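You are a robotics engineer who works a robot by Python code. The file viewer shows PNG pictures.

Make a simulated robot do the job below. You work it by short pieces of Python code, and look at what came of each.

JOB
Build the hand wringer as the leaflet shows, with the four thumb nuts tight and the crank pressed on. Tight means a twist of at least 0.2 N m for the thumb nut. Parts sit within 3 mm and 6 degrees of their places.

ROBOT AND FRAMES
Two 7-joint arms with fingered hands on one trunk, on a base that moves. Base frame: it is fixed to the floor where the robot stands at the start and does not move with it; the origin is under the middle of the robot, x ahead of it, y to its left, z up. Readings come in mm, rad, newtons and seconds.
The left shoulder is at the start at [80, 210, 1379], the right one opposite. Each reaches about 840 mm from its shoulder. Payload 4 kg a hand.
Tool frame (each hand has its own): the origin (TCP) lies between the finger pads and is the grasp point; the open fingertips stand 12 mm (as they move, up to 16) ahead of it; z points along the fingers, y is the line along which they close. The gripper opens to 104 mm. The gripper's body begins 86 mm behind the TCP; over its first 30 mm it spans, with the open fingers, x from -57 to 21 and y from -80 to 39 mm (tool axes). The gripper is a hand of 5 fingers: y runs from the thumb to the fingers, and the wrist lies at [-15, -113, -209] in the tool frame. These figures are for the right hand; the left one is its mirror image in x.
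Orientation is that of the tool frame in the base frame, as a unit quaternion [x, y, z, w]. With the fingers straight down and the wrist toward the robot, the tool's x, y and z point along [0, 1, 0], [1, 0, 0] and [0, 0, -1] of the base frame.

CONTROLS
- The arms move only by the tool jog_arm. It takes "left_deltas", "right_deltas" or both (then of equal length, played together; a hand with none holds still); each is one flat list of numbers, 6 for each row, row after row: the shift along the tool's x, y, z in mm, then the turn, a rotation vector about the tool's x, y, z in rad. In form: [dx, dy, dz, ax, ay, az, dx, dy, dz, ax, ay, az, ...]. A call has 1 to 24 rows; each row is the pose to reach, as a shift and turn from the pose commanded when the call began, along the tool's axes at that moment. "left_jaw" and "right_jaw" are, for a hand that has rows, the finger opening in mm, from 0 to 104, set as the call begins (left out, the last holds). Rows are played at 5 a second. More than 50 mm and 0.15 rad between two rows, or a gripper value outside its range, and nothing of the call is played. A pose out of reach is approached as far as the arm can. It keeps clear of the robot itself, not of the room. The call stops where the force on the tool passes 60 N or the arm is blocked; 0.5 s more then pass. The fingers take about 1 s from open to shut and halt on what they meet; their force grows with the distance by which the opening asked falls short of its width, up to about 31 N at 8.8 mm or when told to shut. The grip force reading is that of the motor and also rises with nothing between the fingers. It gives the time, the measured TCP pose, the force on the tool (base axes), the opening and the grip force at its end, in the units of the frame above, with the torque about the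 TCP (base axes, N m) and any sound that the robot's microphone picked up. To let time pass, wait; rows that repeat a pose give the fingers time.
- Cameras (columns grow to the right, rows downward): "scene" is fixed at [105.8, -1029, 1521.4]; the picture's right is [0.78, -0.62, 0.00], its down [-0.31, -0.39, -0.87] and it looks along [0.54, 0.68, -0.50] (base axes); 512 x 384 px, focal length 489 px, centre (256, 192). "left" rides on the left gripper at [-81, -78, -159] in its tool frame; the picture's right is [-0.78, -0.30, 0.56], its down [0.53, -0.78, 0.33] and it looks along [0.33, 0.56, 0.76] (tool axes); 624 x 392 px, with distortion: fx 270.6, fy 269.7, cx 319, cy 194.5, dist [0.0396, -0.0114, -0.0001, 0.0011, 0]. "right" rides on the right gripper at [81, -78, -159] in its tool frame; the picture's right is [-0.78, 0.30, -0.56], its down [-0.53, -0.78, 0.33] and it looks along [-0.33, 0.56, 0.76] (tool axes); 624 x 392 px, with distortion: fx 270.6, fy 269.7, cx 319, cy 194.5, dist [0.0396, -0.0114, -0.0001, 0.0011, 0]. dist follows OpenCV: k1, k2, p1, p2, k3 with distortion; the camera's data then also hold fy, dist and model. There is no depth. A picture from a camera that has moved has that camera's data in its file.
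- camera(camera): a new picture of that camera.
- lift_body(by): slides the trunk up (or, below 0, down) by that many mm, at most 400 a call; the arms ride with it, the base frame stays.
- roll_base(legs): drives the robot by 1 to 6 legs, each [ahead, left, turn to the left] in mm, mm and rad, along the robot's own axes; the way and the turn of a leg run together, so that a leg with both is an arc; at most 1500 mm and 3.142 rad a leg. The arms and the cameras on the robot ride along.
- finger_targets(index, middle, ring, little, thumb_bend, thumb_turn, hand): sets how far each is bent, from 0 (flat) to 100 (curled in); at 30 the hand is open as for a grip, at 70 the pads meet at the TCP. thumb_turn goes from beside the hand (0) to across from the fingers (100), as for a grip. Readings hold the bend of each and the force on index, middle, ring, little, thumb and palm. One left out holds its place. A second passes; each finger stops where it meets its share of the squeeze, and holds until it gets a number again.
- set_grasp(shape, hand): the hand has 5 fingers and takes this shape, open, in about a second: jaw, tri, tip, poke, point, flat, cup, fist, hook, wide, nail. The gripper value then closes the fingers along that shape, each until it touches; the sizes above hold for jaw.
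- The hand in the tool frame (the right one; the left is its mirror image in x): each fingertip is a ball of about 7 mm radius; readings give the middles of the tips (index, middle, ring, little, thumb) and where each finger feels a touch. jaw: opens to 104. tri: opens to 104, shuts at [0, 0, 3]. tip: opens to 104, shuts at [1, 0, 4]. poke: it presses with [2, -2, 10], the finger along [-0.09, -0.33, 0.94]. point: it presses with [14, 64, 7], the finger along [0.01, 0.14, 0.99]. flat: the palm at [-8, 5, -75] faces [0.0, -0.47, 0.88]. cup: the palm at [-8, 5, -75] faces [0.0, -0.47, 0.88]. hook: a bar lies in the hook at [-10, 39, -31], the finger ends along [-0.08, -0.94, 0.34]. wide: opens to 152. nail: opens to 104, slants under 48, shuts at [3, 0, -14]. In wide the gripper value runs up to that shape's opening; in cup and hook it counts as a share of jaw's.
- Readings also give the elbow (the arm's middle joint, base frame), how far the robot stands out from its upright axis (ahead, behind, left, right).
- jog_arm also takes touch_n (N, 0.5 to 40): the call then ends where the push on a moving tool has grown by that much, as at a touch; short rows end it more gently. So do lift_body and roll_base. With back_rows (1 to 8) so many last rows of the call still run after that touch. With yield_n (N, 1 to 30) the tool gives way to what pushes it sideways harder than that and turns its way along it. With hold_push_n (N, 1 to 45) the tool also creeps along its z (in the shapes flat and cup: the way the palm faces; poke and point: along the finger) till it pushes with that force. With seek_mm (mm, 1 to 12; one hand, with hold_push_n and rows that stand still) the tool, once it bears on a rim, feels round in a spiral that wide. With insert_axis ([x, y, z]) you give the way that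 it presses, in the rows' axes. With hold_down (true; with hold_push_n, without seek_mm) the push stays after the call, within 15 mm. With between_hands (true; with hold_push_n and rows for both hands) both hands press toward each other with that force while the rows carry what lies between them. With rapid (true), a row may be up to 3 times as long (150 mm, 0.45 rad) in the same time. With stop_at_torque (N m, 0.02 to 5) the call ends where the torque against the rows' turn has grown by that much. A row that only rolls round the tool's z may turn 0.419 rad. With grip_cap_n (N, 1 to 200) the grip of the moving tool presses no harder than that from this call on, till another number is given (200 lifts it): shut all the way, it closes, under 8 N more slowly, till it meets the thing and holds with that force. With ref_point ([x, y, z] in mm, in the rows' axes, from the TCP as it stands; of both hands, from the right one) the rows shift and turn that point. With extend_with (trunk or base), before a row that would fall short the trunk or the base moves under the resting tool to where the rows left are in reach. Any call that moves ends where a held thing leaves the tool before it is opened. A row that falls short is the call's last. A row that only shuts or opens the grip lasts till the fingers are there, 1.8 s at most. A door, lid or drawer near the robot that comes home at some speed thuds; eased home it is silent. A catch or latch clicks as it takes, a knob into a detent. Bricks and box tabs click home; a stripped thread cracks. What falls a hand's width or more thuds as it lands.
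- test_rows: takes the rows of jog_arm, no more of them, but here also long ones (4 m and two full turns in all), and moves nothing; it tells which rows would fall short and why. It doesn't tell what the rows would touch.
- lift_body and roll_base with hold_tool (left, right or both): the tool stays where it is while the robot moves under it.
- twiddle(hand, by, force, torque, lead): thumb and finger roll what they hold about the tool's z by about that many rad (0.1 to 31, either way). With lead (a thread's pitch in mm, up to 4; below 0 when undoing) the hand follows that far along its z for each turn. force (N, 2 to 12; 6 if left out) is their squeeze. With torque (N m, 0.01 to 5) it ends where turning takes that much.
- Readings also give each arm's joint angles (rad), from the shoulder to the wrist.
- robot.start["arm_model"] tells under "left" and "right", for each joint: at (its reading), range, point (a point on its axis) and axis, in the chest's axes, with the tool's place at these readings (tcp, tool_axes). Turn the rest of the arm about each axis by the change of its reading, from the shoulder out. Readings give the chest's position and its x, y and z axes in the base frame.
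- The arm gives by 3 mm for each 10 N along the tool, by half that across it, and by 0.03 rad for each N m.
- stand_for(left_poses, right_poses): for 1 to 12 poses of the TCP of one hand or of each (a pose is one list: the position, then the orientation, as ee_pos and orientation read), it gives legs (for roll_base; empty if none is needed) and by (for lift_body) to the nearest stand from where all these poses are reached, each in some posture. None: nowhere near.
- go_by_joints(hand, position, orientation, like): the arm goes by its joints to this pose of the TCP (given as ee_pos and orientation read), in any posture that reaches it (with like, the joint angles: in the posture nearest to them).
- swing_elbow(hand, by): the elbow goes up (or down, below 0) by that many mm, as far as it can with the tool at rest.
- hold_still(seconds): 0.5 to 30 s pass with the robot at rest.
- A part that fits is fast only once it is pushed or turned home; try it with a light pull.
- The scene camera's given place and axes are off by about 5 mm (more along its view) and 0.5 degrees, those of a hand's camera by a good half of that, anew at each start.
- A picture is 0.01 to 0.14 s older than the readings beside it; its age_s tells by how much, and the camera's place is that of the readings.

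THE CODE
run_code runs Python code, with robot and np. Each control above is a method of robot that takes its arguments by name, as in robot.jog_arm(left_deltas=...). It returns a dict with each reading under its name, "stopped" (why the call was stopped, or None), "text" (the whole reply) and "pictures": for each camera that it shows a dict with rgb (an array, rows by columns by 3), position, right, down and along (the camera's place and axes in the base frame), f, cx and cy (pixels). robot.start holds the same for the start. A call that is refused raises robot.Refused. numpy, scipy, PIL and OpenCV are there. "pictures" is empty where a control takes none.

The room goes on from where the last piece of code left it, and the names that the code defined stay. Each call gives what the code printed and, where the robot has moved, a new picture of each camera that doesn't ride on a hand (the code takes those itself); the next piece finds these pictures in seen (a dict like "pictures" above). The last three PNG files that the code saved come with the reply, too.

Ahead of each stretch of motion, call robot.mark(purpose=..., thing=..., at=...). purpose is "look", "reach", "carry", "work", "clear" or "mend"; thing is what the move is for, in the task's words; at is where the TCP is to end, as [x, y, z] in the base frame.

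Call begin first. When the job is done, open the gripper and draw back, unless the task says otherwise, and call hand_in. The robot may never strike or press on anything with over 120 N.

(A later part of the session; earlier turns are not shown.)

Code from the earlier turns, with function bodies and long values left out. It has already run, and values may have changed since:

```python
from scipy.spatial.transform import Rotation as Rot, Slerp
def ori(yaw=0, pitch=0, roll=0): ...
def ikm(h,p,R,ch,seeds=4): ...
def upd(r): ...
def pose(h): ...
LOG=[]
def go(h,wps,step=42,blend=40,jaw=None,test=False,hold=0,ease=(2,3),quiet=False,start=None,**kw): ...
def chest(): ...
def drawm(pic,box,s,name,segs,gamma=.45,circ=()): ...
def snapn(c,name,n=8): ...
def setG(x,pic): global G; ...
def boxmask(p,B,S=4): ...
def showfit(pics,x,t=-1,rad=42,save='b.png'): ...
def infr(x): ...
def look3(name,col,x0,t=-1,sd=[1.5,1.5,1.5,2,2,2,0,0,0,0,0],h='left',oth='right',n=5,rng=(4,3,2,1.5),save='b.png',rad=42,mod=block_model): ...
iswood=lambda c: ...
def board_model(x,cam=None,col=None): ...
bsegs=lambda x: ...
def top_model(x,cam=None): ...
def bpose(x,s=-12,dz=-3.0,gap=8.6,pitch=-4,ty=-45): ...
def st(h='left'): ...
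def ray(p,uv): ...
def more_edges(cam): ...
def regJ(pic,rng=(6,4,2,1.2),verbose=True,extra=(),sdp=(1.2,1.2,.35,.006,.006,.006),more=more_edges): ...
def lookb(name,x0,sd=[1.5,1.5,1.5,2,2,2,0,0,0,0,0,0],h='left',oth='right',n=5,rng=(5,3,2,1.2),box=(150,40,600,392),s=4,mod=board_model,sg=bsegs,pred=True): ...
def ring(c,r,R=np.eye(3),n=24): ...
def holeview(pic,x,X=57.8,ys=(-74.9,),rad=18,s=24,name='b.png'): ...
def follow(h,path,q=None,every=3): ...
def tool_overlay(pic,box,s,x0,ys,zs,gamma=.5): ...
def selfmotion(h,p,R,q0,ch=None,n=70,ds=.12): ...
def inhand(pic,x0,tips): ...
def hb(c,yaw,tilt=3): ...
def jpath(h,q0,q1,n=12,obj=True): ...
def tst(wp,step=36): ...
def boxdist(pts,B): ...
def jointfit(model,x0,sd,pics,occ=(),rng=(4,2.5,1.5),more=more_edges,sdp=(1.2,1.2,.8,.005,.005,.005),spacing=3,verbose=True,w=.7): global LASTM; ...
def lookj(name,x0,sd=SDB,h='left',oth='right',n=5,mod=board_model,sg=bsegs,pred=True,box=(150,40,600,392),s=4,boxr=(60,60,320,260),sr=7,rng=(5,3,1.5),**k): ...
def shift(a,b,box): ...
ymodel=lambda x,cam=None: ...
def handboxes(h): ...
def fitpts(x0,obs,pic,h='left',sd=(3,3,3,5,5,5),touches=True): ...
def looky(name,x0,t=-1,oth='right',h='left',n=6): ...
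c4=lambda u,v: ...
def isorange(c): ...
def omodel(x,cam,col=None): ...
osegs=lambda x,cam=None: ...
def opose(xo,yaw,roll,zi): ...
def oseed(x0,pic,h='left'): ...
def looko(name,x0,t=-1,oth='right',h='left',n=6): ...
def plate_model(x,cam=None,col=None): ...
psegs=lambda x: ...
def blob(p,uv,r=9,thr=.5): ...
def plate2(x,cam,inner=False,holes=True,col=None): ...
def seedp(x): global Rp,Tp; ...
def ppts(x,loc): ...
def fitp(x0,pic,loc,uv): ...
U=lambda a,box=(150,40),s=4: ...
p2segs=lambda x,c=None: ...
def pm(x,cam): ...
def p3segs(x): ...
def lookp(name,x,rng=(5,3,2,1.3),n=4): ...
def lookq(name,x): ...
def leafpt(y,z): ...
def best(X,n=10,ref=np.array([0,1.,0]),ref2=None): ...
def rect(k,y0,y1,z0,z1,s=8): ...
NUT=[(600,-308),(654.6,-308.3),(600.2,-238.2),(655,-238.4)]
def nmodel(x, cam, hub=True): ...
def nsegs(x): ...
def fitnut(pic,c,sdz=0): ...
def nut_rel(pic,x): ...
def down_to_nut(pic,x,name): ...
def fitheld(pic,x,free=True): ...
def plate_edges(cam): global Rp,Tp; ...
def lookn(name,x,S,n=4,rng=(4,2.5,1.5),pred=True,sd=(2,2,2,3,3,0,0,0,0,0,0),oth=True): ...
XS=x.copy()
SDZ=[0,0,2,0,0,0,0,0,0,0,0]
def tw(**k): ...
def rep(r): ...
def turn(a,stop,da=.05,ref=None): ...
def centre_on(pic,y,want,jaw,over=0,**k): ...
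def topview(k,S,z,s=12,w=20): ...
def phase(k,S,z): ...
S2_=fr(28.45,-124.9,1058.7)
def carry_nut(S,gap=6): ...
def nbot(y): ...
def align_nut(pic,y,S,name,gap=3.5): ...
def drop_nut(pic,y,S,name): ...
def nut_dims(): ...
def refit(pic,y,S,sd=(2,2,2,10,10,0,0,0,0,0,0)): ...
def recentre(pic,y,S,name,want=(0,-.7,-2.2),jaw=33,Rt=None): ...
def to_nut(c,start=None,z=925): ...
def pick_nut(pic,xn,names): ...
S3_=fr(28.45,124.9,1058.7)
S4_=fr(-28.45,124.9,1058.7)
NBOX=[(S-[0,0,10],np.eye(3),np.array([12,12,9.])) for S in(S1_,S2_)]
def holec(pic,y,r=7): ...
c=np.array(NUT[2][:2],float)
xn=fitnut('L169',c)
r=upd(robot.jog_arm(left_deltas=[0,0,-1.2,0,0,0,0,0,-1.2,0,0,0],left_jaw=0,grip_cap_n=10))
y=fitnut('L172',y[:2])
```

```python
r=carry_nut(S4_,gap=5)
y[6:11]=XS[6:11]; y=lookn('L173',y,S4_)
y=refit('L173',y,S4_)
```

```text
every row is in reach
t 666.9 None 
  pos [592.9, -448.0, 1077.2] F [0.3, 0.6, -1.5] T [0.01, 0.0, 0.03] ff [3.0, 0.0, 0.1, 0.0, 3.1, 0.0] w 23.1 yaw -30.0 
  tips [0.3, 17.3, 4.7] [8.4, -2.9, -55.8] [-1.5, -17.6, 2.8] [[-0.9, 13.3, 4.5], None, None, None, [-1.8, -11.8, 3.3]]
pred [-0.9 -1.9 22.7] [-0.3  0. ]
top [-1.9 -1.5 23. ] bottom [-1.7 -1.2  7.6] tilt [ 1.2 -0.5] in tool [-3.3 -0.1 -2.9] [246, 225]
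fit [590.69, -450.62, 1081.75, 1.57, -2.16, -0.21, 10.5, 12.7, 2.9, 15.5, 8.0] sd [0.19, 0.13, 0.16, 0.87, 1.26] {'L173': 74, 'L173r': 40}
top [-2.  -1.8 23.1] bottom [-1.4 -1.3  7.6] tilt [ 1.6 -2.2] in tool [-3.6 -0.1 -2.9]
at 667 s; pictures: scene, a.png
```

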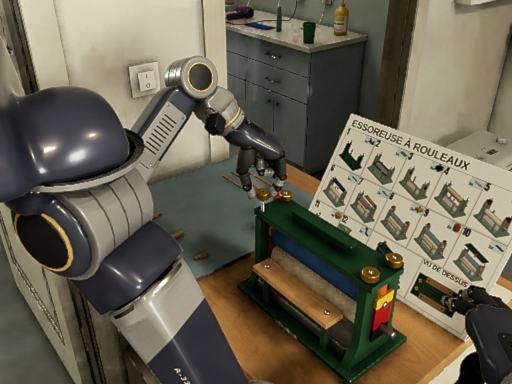

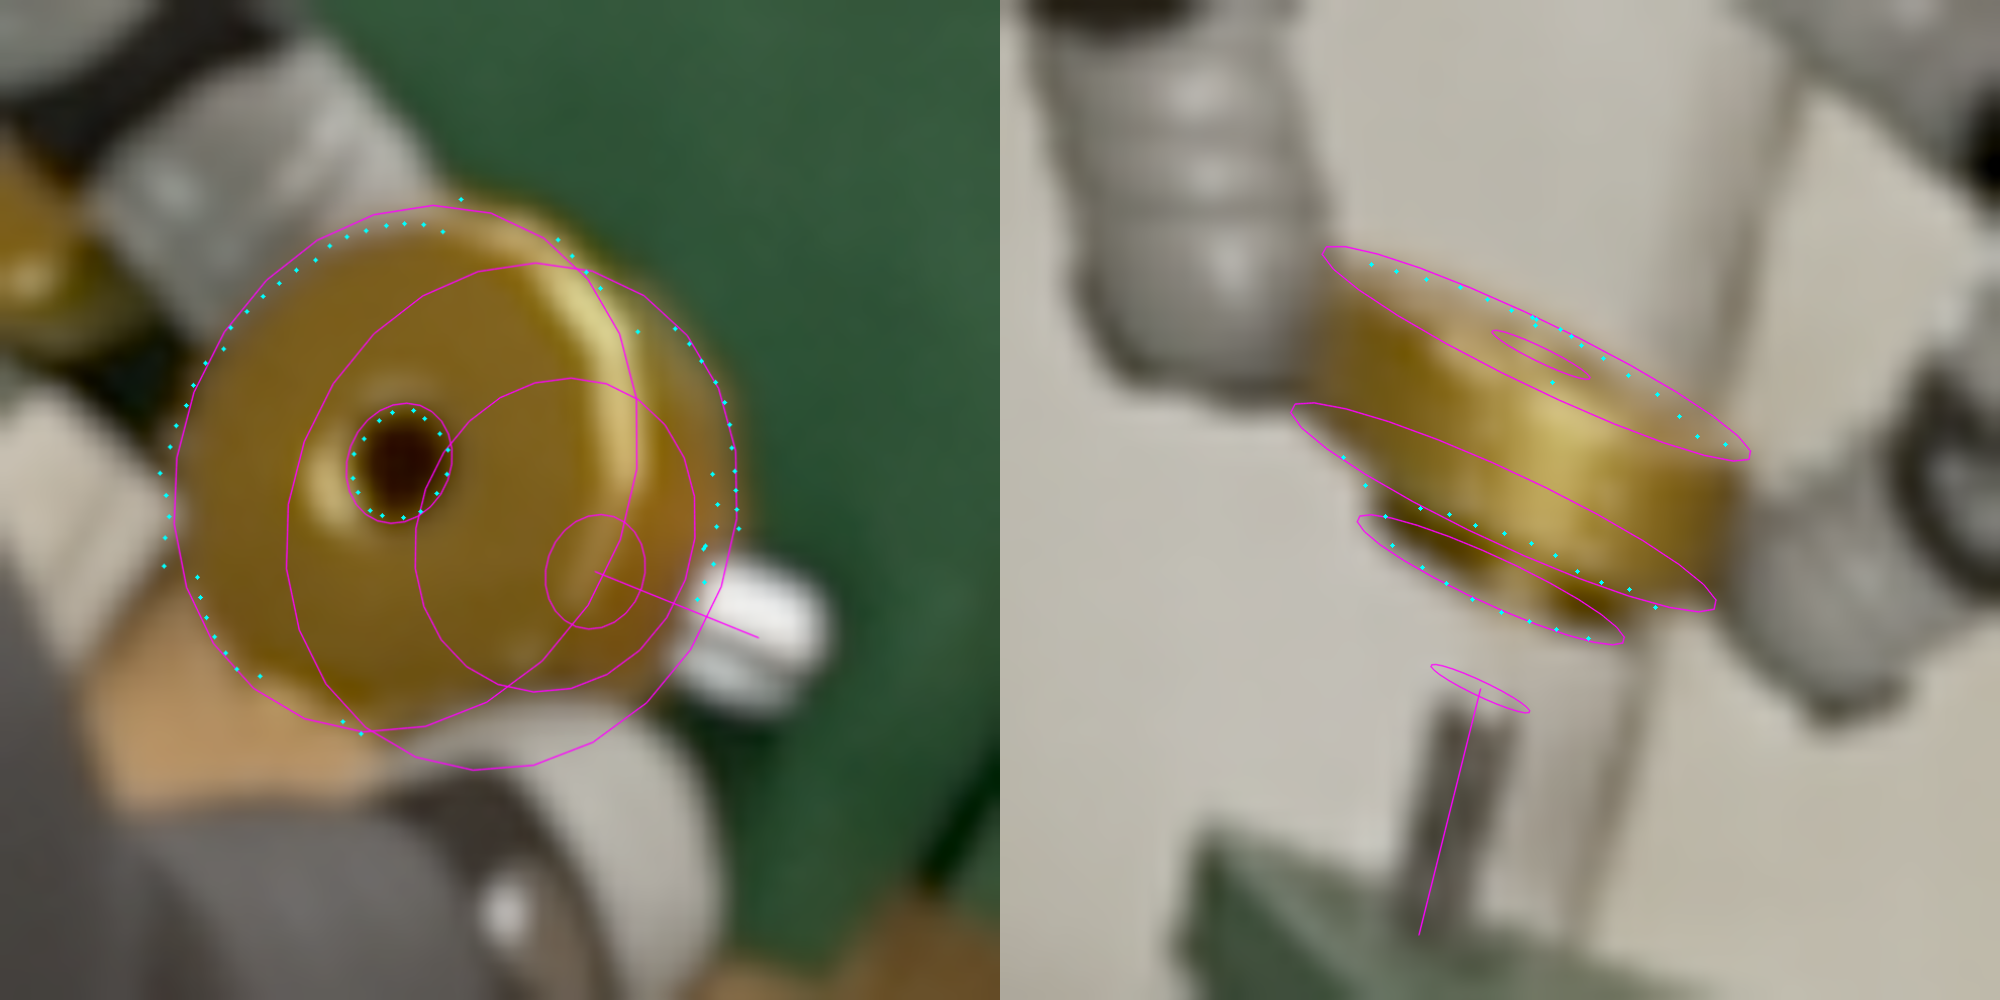

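```python
y=align_nut('L173',y,S4_,'L174',gap=2.0)
y=refit('L174',y,S4_)
```

```text
t 668.0 None 
  pos [596.7, -444.9, 1074.1] F [0.0, 0.4, -0.7] T [0.01, 0.02, -0.01] ff [3.0, 0.1, 0.1, 0.0, 3.0, 0.1] w 23.1 yaw -30.0 
  tips [0.3, 17.3, 4.7] [8.4, -2.9, -55.8] [-1.5, -17.6, 2.8] [[-1.1, 13.1, 4.3], None, None, None, [-2.6, -11.5, 3.2]]
noise 7.13
pred [-0.1  0.9 16.7] [ 1.5 -2.2]
top [-0.2 -0.3 17.9] bottom [0.2 0.2 2.5] tilt [ 1.7 -1.8] in tool [-4.2 -0.9 -4.2] [241, 219]
fit [592.48, -449.1, 1076.66, 1.59, -1.75, -0.14, 10.5, 12.7, 2.9, 15.5, 8.0] sd [0.18, 0.12, 0.17, 0.89, 1.21] {'L174': 78, 'L174r': 39}
top [-0.2 -0.2 18. ] bottom [0.3 0.2 2.5] tilt [ 1.6 -1.7] in tool [-4.2 -0.9 -4.2]
at 668 s; pictures: scene, a.png
```

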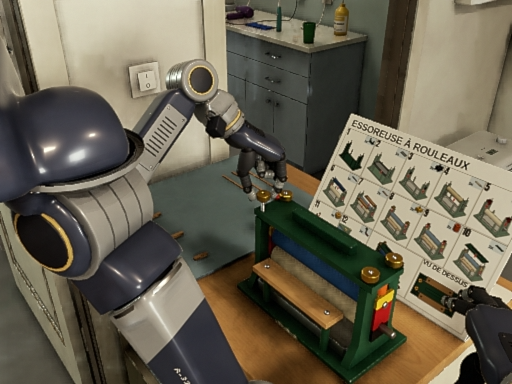

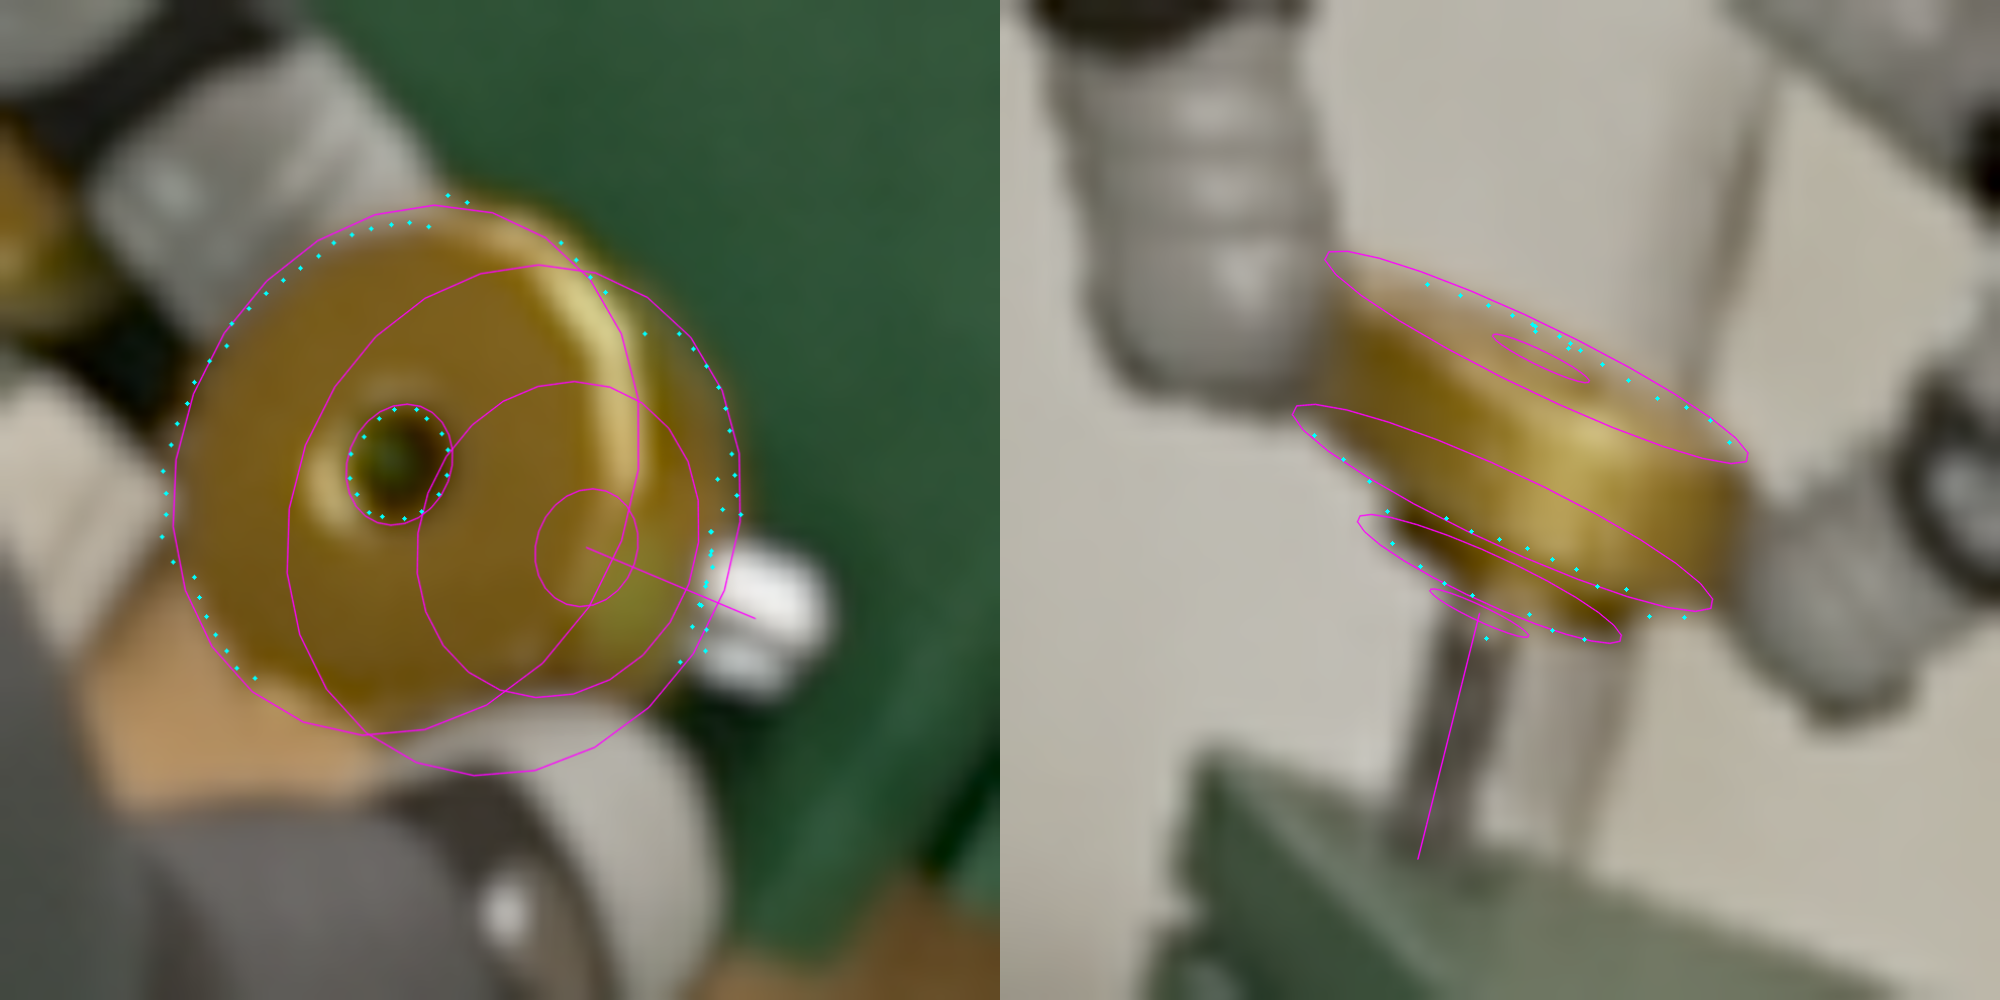

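```python
y5=y.copy(); setG(y5,'L174'); T,R=pose('left')
r=go('left',[(T+[0,0,-19.5],R)],step=2.0,ease=(1,1),quiet=True,touch_n=3.0); rep(r)
y=lookn('L175',y5,S4_)
```

```text
t 670.9 stopped in row 11 (left hand): the force on the tool changed by as much as was asked; the commanded pose now lies on the row's line, as far along as the tool got 
  pos [594.6, -445.3, 1055.2] F [-0.8, 1.4, 0.3] T [0.02, -0.02, -0.02] ff [4.7, 0.0, 0.1, 0.1, 5.5, 0.0] w 24.6 yaw -30.0 
  tips [-1.3, 16.8, 2.5] [7.5, -2.2, -57.5] [0.4, -18.3, 1.5] [[-1.9, 11.7, 3.1], None, None, None, [-1.3, -12.8, 1.9]]
noise 3.22
pred [-0.3 -0.   0.4] [ 1.5 -1.8]
top [-1.4 -0.2  1.3] bottom [ -0.6  -0.1 -14.2] tilt [ 0.4 -2.9] in tool [-5.  -1.8 -5.7] [232, 215]
at 671 s; pictures: scene, a.png
```

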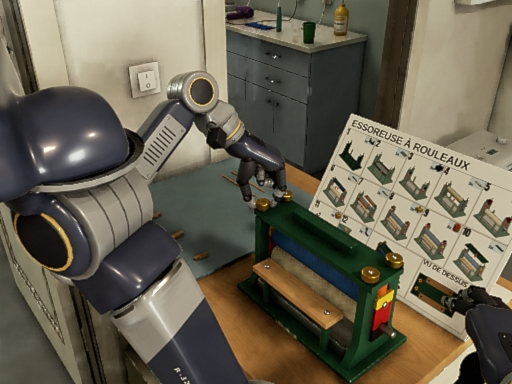

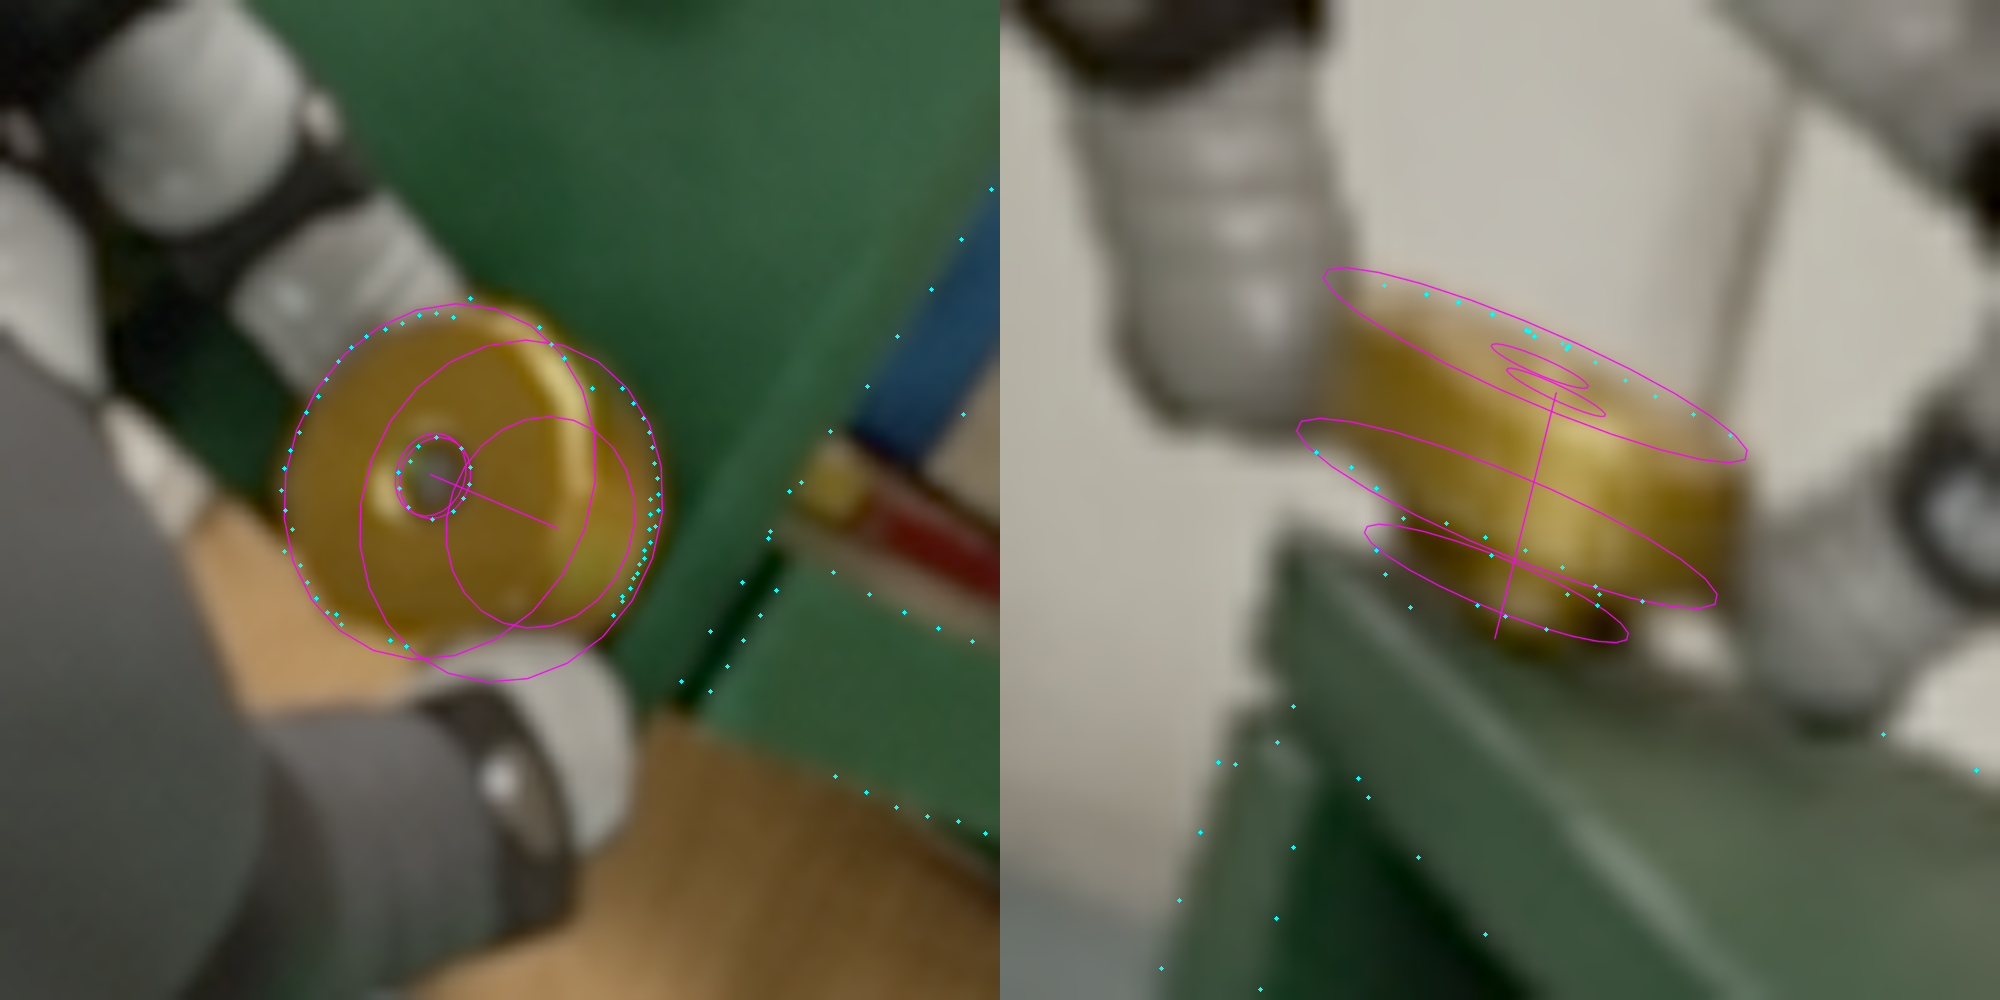

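```python
robot.mark(purpose='work',thing='thumb nut',at=[593,-449,1056])
y=recentre('L175',y,S4_,'L176')
```

```text
t 672.8 None 
  pos [592.2, -449.3, 1058.4] F [-0.1, -0.8, 0.6] T [-0.01, 0.03, 0.02] ff [0.1, 0.1, 0.0, 0.0, 0.0, 0.1] w 35.0 yaw -30.0 
  tips [0.1, 22.6, 3.9] [8.3, -3.0, -47.5] [-0.6, -23.5, 2.3] None
noise 3.9
top [0.  0.  0.8] bottom [  0.    0.  -14.7] tilt [0. 0.] in tool [ 1.6  0.7 -1.6] [237, 227]
at 673 s; pictures: scene, a.png
```

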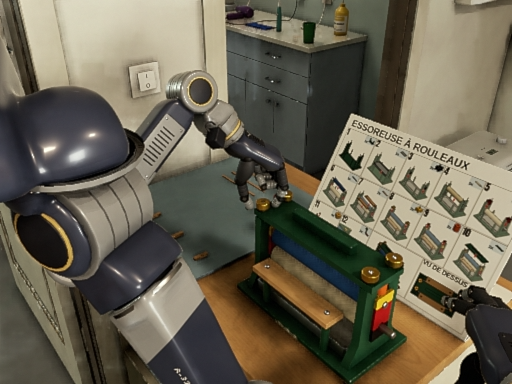

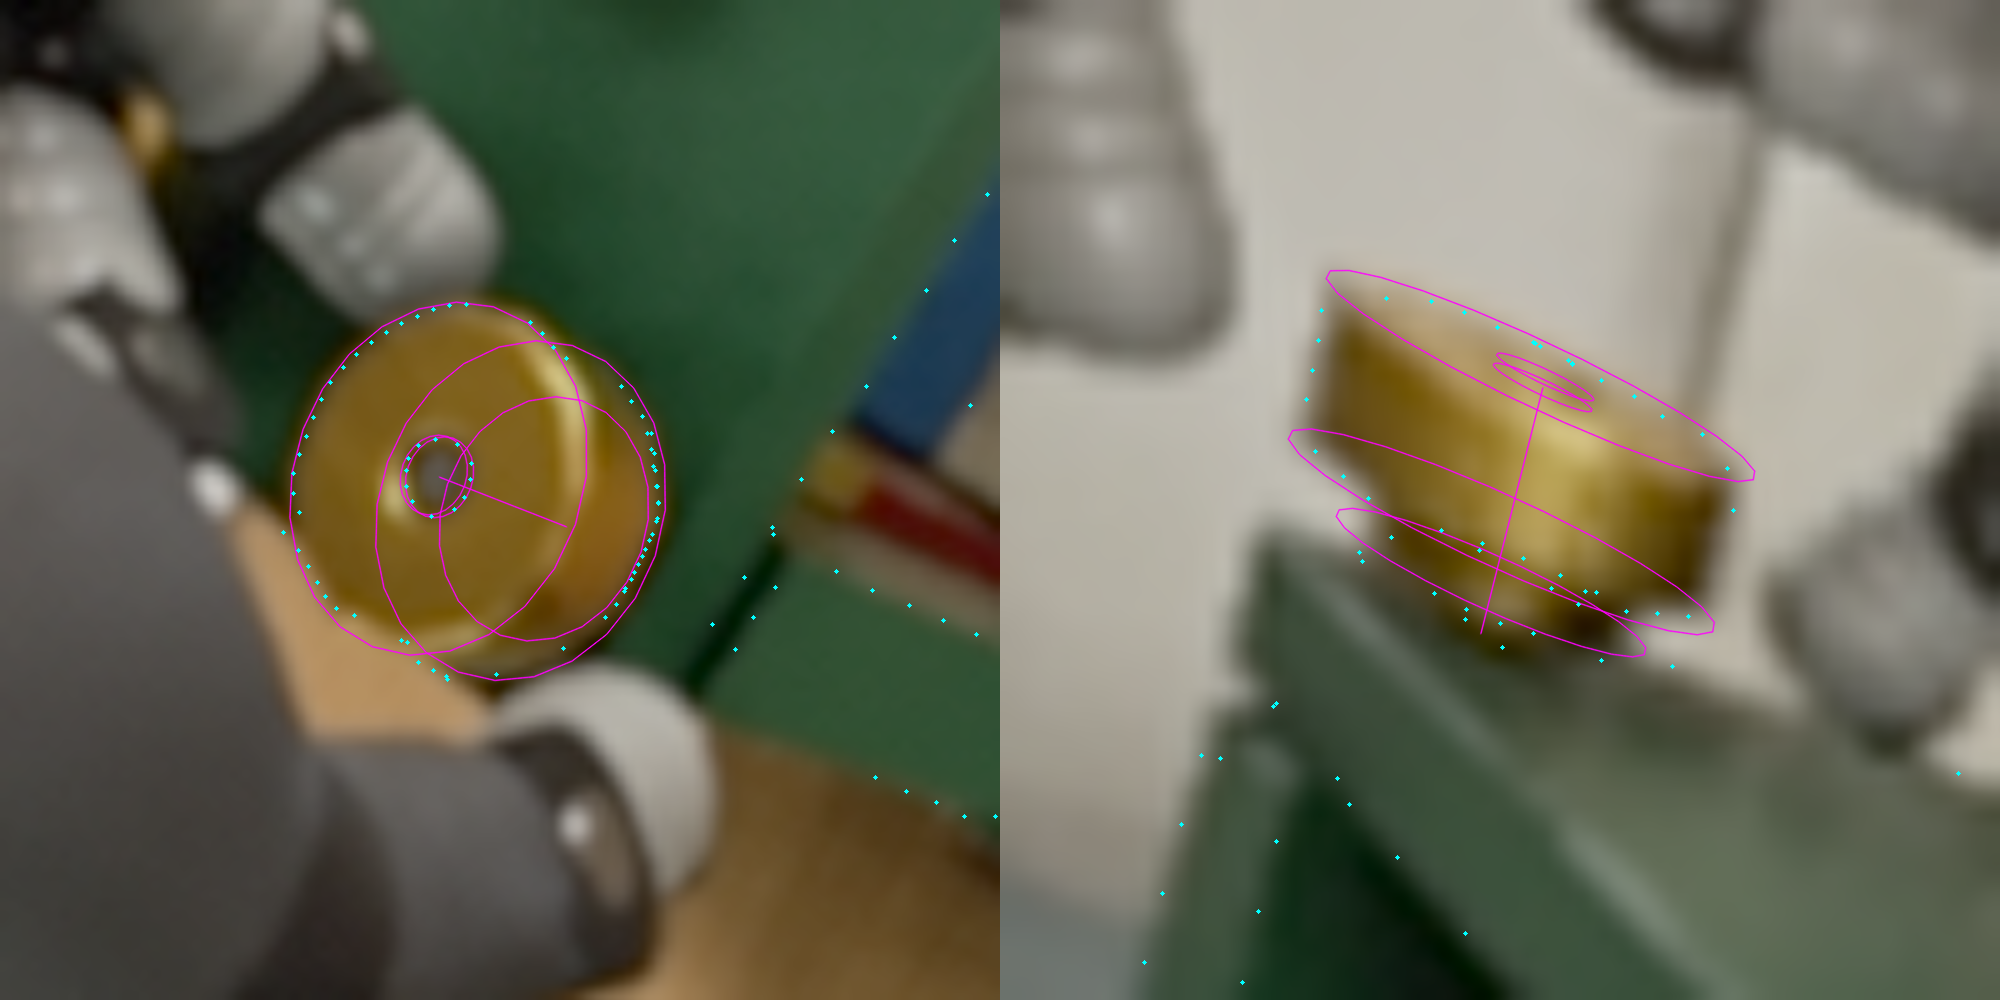

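```python
r=upd(robot.jog_arm(left_deltas=[1.2,.8,.6,0,0,0])); rep(r)
r=tw(by=19,force=8,torque=0.08,lead=0.8)
y=lookn('L177',np.r_[S4_+[0,0,-2.3],0,0,0,XS[6:11]],S4_,pred=False,sd=SDZ)
```

```text
t 673.3 None 
  pos [593.4, -448.8, 1056.7] F [0.6, -0.3, 0.0] T [0.01, -0.03, 0.03] ff [0.0, 0.0, 0.0, 0.1, 0.0, 0.0] w 35.0 yaw -30.0 
  tips [0.1, 22.6, 3.9] [8.3, -3.0, -47.5] [-0.6, -23.5, 2.3] None
  clock: 717.2
  left_ee_pos: [594.1, -448.3, 1056.3]
  left_orientation: [0.866, 0.5, 0.0, 0.001]
  left_ft_force: [0.1, -0.1, 0.1]
  left_mean force: [0.1, 0.4, -0.14]
  left_wrist_torque: [-0.01, 0.04, -0.01]
  left_grip_width: 26.7
  left_gripper_force: 0.1
  left_bend: [60.0, 95.0, 97.0, 97.0, 63.0, 100.0]
  left_finger forces: [0.0, 0.1, 0.1, 0.0, 0.1, 0.1]
  left_fingertips: [[-8.6, 20.1, 3.9], [7.6, -3.7, -49.8], [24.7, -5.9, -58.3], [35.8, -7.8, -63.5], [7.7, -20.3, 2.8]]
  fingers rolled: 14.957
  strokes: 21
  stopped: the twist at the wrist rose to the torque asked for
stopped the twist at the wrist rose to the torque asked for
noise 4.6
noise 3.88
top [ 0.   0.  -2.3] bottom [  0.    0.  -17.8] tilt [0. 0.] in tool [-0.1 -0.2 -1. ] [243, 218]
at 717 s; pictures: scene, a.png
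```

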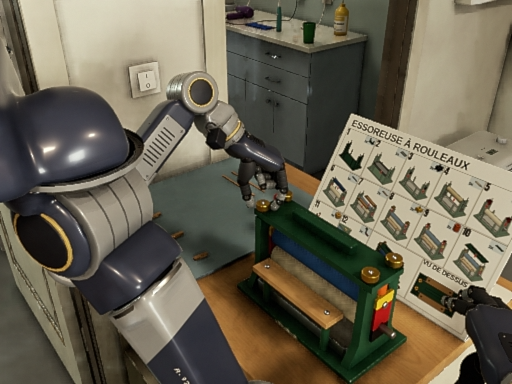

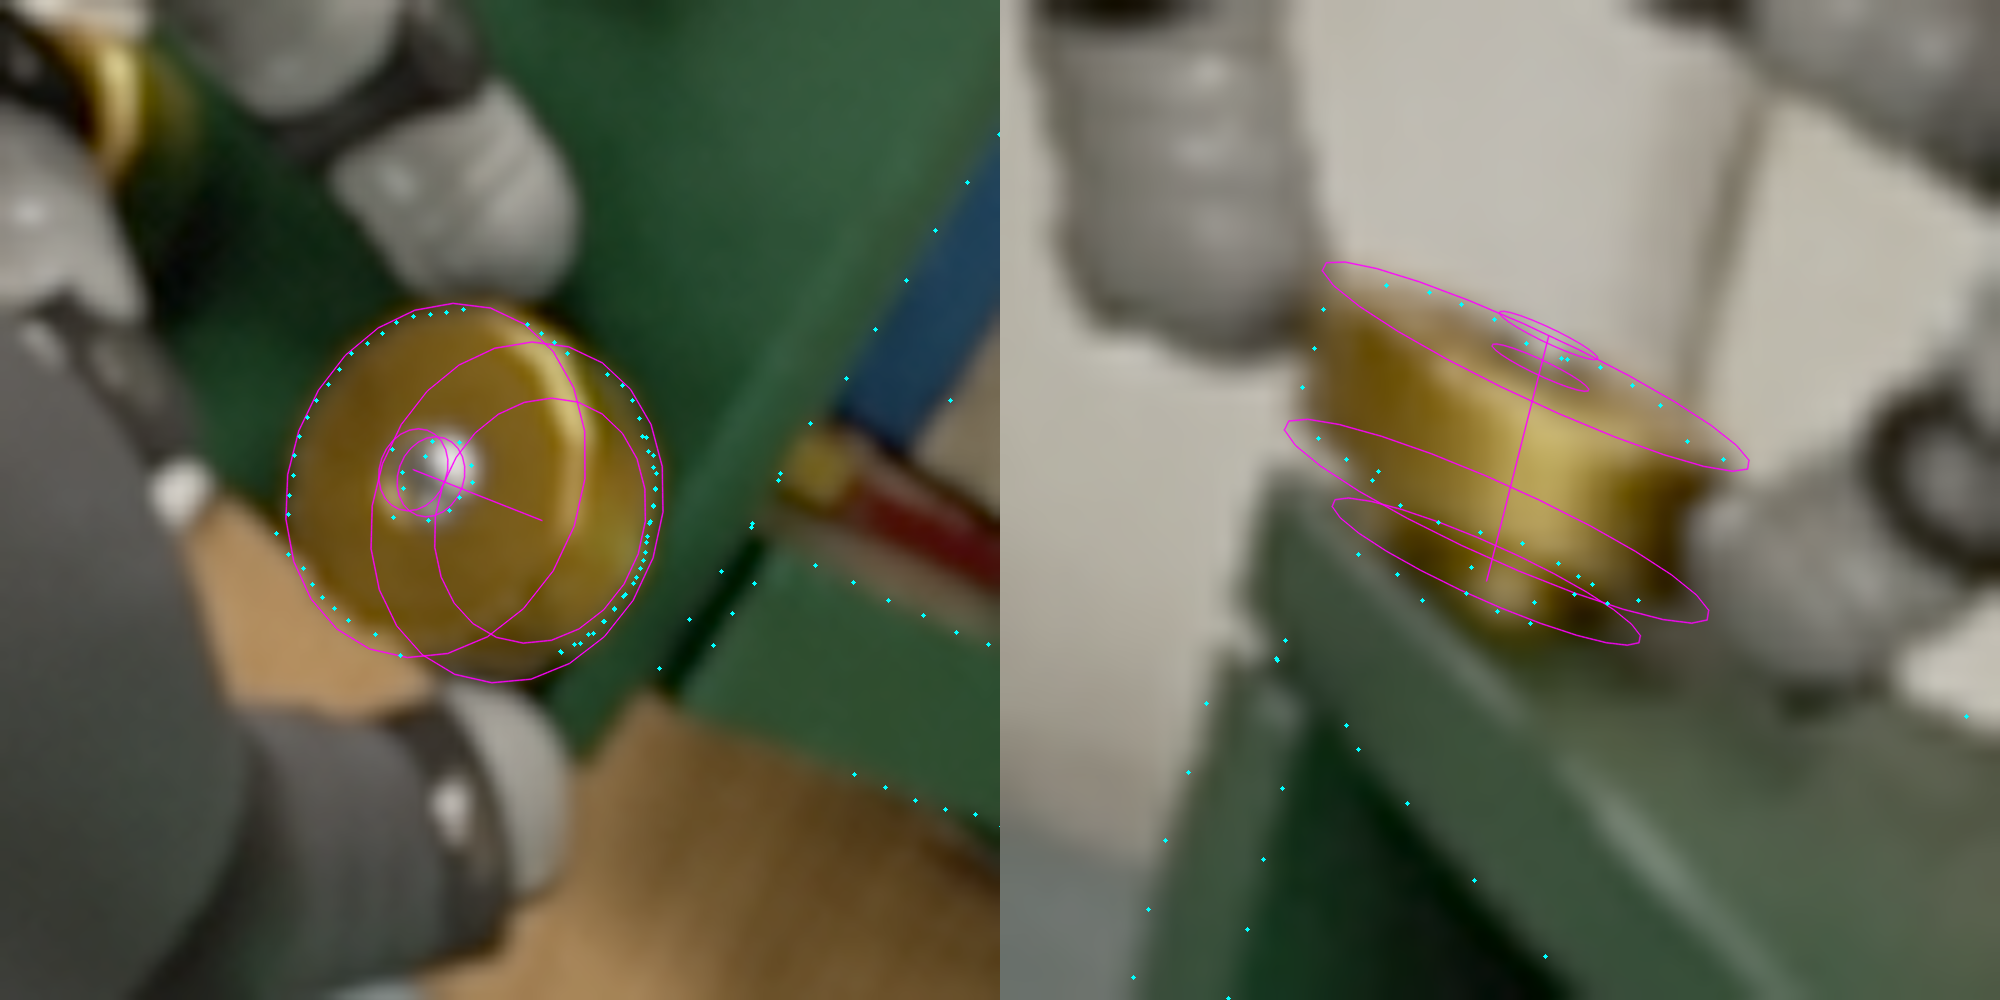

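```python
NBOX.append((S4_-[0,0,10],np.eye(3),np.array([12,12,9.]))) if len(NBOX)<4 else None
import re
def brief(t):
    d={}
    for l in t.split('\n'):
        if ':' in l:
            k,v=l.split(':',1); d[k]=v.strip()
    if d.get('left_shape')!='tri': return
    q=eval(d['left_orientation']); R=Rot.from_quat(q).as_matrix(); yaw=np.degrees(np.arctan2(R[1,1],R[0,1]))
    print(d['clock'],d['left_ee_pos'],'yaw %.1f'%yaw,'F',d['left_ft_force'],'T',d['left_wrist_torque'],'ff',d['left_finger forces'],d.get('stopped','')[:50]); print('     ',d['left_fingertips'],d.get('left_touch'))
for t in LOG[-80:]:
    try: brief(t)
    except Exception as e: pass
for S,n in((S4_,'S4'),(S3_,'S3'),(S2_,'S2')):
    print(n,[(a,ikm('left',S+[0,0,-5],ori(a),chest())) for a in(30,15,0,-15,-30,-45,-60,-75)])
```

```text
515.8 [591.9, -699.0, 1053.9] yaw -12.2 F [-0.1, -0.3, 0.0] T [0.03, -0.02, 0.03] ff [0.1, 0.0, 0.0, 0.1, 0.0, 0.0] 
      [[-8.9, 27.2, 4.0], [9.4, 26.4, 3.4], [25.1, -6.5, -55.4], [35.7, -7.5, -61.7], [0.5, -28.2, 3.3]] None
518.6 [590.6, -698.6, 1053.2] yaw -23.4 F [-2.8, 2.3, 0.3] T [0.01, 0.02, 0.09] ff [15.5, 13.9, 0.0, 0.0, 29.3, 0.0] 
      [[-8.5, 16.9, 3.5], [14.0, 10.4, 1.3], [25.4, -5.1, -64.7], [36.4, -5.1, -69.3], [-2.2, -15.9, 3.0]] [[-6.4, 11.9, 4.2], [10.1, 8.4, 2.3], -, -, [-1.9, -11.5, 2.5]]
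519.8 [592.7, -696.6, 1053.8] yaw -34.5 F [-0.4, 3.8, 0.5] T [0.03, -0.03, 0.29] ff [14.8, 18.8, 0.0, 0.0, 32.6, 0.1] 
      [[-9.5, 14.7, 3.7], [9.4, 12.7, 3.5], [24.7, -4.8, -65.0], [36.4, -5.1, -69.3], [-3.2, -15.6, 2.4]] [[-9.2, 12.3, 4.6], [7.2, 9.0, 4.1], -, -, [-2.9, -12.0, 2.9]]
520.6 [591.5, -697.5, 1054.1] yaw -37.8 F [-2.2, 2.9, 0.5] T [-0.01, -0.02, 0.22] ff [11.6, 23.1, 0.1, 0.0, 31.6, 0.0] 
      [[-11.6, 14.5, 2.7], [9.8, 13.3, 4.0], [24.7, -4.8, -65.0], [36.4, -5.1, -69.3], [-2.3, -16.2, 3.1]] [[-8.0, 12.0, 2.6], [8.2, 9.8, 2.9], -, -, [-0.8, -11.2, 3.5]]
521.8 [590.7, -698.4, 1053.7] yaw -46.8 F [-3.5, 0.0, 1.4] T [0.01, -0.04, 0.25] ff [14.8, 20.7, 0.0, 0.0, 31.8, 0.0] 
      [[-8.8, 14.9, 3.5], [9.1, 14.8, 3.6], [24.7, -4.8, -65.0], [36.4, -5.1, -69.3], [0.5, -16.4, 2.5]] [[-7.2, 11.0, 3.0], [6.4, 11.7, 4.0], -, -, [0.8, -12.5, 3.3]]
523.5 [583.6, -702.1, 1052.4] yaw -71.6 F [-12.9, -2.7, 0.1] T [-0.02, 0.03, 0.12] ff [7.6, 19.3, 0.0, 0.0, 29.2, 0.1] 
      [[-7.0, 7.8, 0.5], [6.1, 16.2, 3.8], [24.7, -4.8, -65.0], [36.4, -5.1, -69.3], [-0.8, -13.2, 1.4]] [[-2.7, 4.4, 1.0], [6.2, 12.3, 3.9], -, -, [0.8, -11.1, 1.1]]
530.8 [655.0, -308.6, 935.3] yaw -30.0 F [-0.3, 0.7, -0.9] T [-0.01, 0.02, 0.01] ff [0.0, 0.0, 0.0, 0.0, 0.0, 0.0] 
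      [[-8.4, 28.6, 4.1], [9.3, 29.6, 3.8], [25.5, -6.6, -55.0], [36.2, -7.4, -62.0], [0.4, -29.6, 3.0]] None
S4 [(30, (array([-1.50539431,  1.07000483,  1.03228642,  1.57634312, -1.42039146,
       -1.53490885,  0.6380769 ]), np.float64(3.6544583767520855e-13), np.float64(0.36210569273453297), array([ 226.7858886 , -454.79648706, 1116.94226432]))), (15, (array([-1.46949346,  0.96426523,  0.95037924,  1.69061111, -1.17930294,
       -1.54819371,  0.36415422]), np.float64(2.689345162291598e-13), np.float64(0.3980065447737222), array([ 235.16230241, -436.29524729, 1089.41504675]))), (0, (array([-1.410014  ,  0.88979697,  0.90048826,  1.77801544, -0.94090353,
       -1.57645973,  0.09675104]), np.float64(1.4917762334063022e-13), np.float64(0.43067026743499337), array([ 247.71967353, -420.90054531, 1071.46028872]))), (-15, (array([-1.30271992,  0.82276532,  0.83110654,  1.83095085, -0.68390411,
       -1.64591341, -0.14237549]), np.float64(1.8620382855416143e-13), np.float64(0.36121659190641897), array([ 268.72955673, -403.17477039, 1056.06635358]))), (-30, (array([-1.4238116 ,  1.08838212,  1.19777485,  1.84381565, -0.73521787,
       -1.52643839, -0.66552346]), np.float64(2.438331845602182e-13), np.float64(0.4436883951696611), array([ 247.02525312, -458.26362964, 1124.38715244]))), (-45, (array([ 0.22873528,  0.94153113, -1.00758742,  1.81507142,  0.72257458,
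       -1.56661546,  0.3479761 ]), np.float64(2.421496240154499e-13), np.float64(0.4405145396886043), array([ 453.31734854, -125.95923722, 1084.89674594]))), (-60, (array([ 0.27024083,  0.96588042, -0.99476126,  1.74816308,  0.92557782,
       -1.49969669,  0.05301204]), np.float64(2.0123575043913542e-13), np.float64(0.5074333059777696), array([ 454.39870036, -115.60816711, 1090.51712725]))), (-75, (array([ 0.35797521,  1.13043801, -1.15353073,  1.64954448,  1.25190585,
       -1.3490351 , -0.19338453]), np.float64(4.59953148197534e-13), np.float64(0.6580949016112578), array([ 471.47974204,  -84.95504032, 1134.87770492])))]
S3 [(30, (array([-1.34255494,  1.15398104,  1.04882848,  1.39317629, -1.42653893,
       -1.44535952,  0.63961597]), np.float64(3.083667600725508e-13), np.float64(0.5249450577178292), array([ 271.2599209 , -463.15525059, 1139.49378449]))), (15, (array([-1.31796053,  1.06246669,  0.97614038,  1.51023402, -1.18143783,
       -1.44313064,  0.34097466]), np.float64(3.047604220470732e-13), np.float64(0.5495394716780262), array([ 275.19348927, -448.58939983, 1114.25772371]))), (0, (array([-1.25376566,  0.98268017,  0.90470395,  1.59446555, -0.92309811,
       -1.48356197,  0.06158671]), np.float64(1.9298427417738178e-13), np.float64(0.523568025173575), array([ 287.8126641 , -431.55508119, 1093.34877888]))), (-15, (array([-1.12075308,  0.89387301,  0.7751116 ,  1.63983276, -0.63028956,
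       -1.5785451 , -0.15973089]), np.float64(2.30273978088656e-13), np.float64(0.4285848970240216), array([ 312.35208262, -404.62642604, 1071.03391645]))), (-30, (array([-0.1159732 ,  0.80597156, -0.54451323,  1.64236758,  0.31183209,
       -1.68297675,  0.26545462]), np.float64(1.0805704680833301e-13), np.float64(0.32415324580739524), array([ 431.56498611, -209.41553245, 1050.06403651]))), (-45, (array([-0.21558526,  0.7728619 , -0.30223264,  1.60203436,  0.37984122,
       -1.69128796, -0.10676469]), np.float64(1.1950814806046006e-13), np.float64(0.3158420372641133), array([ 419.68089366, -232.108047  , 1042.02230026]))), (-60, (array([ 0.14624589,  0.96305704, -0.79949428,  1.52210727,  0.88073373,
       -1.50914414, -0.1429799 ]), np.float64(1.8610307066532607e-13), np.float64(0.4979858569766329), array([ 460.73592044, -147.07978051, 1087.3765358 ]))), (-75, (array([ 0.24793896,  1.12170387, -1.00434444,  1.40862412,  1.22967414,
       -1.392283  , -0.37794976]), np.float64(5.021786595804187e-13), np.float64(0.6148469991859218), array([ 480.28828336, -114.41761865, 1130.21865204])))]
S2 [(30, (array([-0.93086627,  1.71904016,  0.62846944,  0.03491   , -1.27319112,
       -1.49838157,  1.75656026]), np.float64(272.22874062823723), np.float64(0.0), array([ 395.8545484 , -442.73296724, 1298.57222969]))), (15, (array([-1.02230277,  1.57627284,  0.5635342 ,  0.03491   , -1.19462931,
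       -1.3880105 ,  1.37645441]), np.float64(52.244833596608494), np.float64(0.0), array([ 374.12032742, -457.47500916, 1254.9759387 ]))), (0, (array([-1.03700971,  1.34162193,  0.13608981,  0.43486921, -0.66533467,
       -1.40265167,  0.96896377]), np.float64(1.8993260388295603e-13), np.float64(0.39995920589800765), array([ 370.93889823, -444.92209874, 1182.7800816 ]))), (-15, (array([-0.99499676,  1.23970611,  0.08532709,  0.63603399, -0.48081504,
       -1.36262402,  0.66033788]), np.float64(1.837309567940203e-13), np.float64(0.6011239884834183), array([ 376.49395786, -429.38738928, 1153.86029515]))), (-30, (array([-0.92519163,  1.18755745,  0.01758359,  0.73764798, -0.25411218,
       -1.32499901,  0.3755244 ]), np.float64(7.621786177195428e-14), np.float64(0.6821309929349006), array([ 389.62666098, -412.42210425, 1139.51337087]))), (-45, (array([-0.84890285,  1.17539988, -0.04114637,  0.76221609, -0.01728792,
       -1.29577665,  0.09138817]), np.float64(1.4797755528785954e-13), np.float64(0.7113533492708306), array([ 405.4771459 , -397.4193629 , 1136.26013446]))), (-60, (array([-0.7799585 ,  1.20105441, -0.08792465,  0.71306971,  0.21663474,
       -1.28031974, -0.20239281]), np.float64(1.9448136585083094e-13), np.float64(0.6781597110161661), array([ 421.9686281 , -386.34334724, 1143.28486955]))), (-75, (array([-0.73241537,  1.26686439, -0.1102047 ,  0.58288825,  0.42350117,
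       -1.28149699, -0.51531066]), np.float64(2.9012085561898607e-13), np.float64(0.5479782513850253), array([ 436.83700656, -381.71066252, 1161.54588178])))]
at 717 s; pictures: none, as the robot has not moved
```

```python
T,R=pose('left'); Ra=ori(15)
wp=[(T+[0,0,12],R,6),(T+[0,0,23],Ra)]
rr=tst(wp)
if 'every row' in rr['text']:
    robot.mark(purpose='reach',thing='thumb nut',at=[593,-449,1054])
    r=go('left',wp,step=10,jaw=40,ease=(1,2),quiet=True); rep(r)
    r=upd(robot.set_grasp(shape='tri',hand='left')); rep(r)
    y=lookn('L178',np.r_[S4_+[0,0,-2.3],0,0,0,XS[6:11]],S4_,pred=False,sd=SDZ)
```

```text
every row is in reach
t 722.2 None 
  pos [592.8, -448.3, 1076.8] F [0.0, -0.1, 0.5] T [0.0, 0.01, 0.0] ff [0.0, 0.1, 0.0, 0.1, 0.0, 0.1] w 40.9 yaw 14.9 
  tips [0.6, 27.3, 3.8] [9.6, -4.0, -46.8] [0.0, -28.0, 3.3] None
t 723.1 None 
  pos [592.8, -448.2, 1076.5] F [-0.1, -0.3, -0.3] T [0.01, -0.03, 0.02] ff [0.0, 0.1, 0.0, 0.1, 0.1, 0.1] w 99.1 yaw 14.9 
  tips [-8.0, 58.4, 3.2] [9.5, 54.7, 4.4] [0.0, -59.3, 2.1] None
top [ 0.   0.  -1.3] bottom [  0.    0.  -16.8] tilt [0. 0.] in tool [-0.4 -0.6 20.8] [141, 198]
at 723 s; pictures: scene, a.png
```

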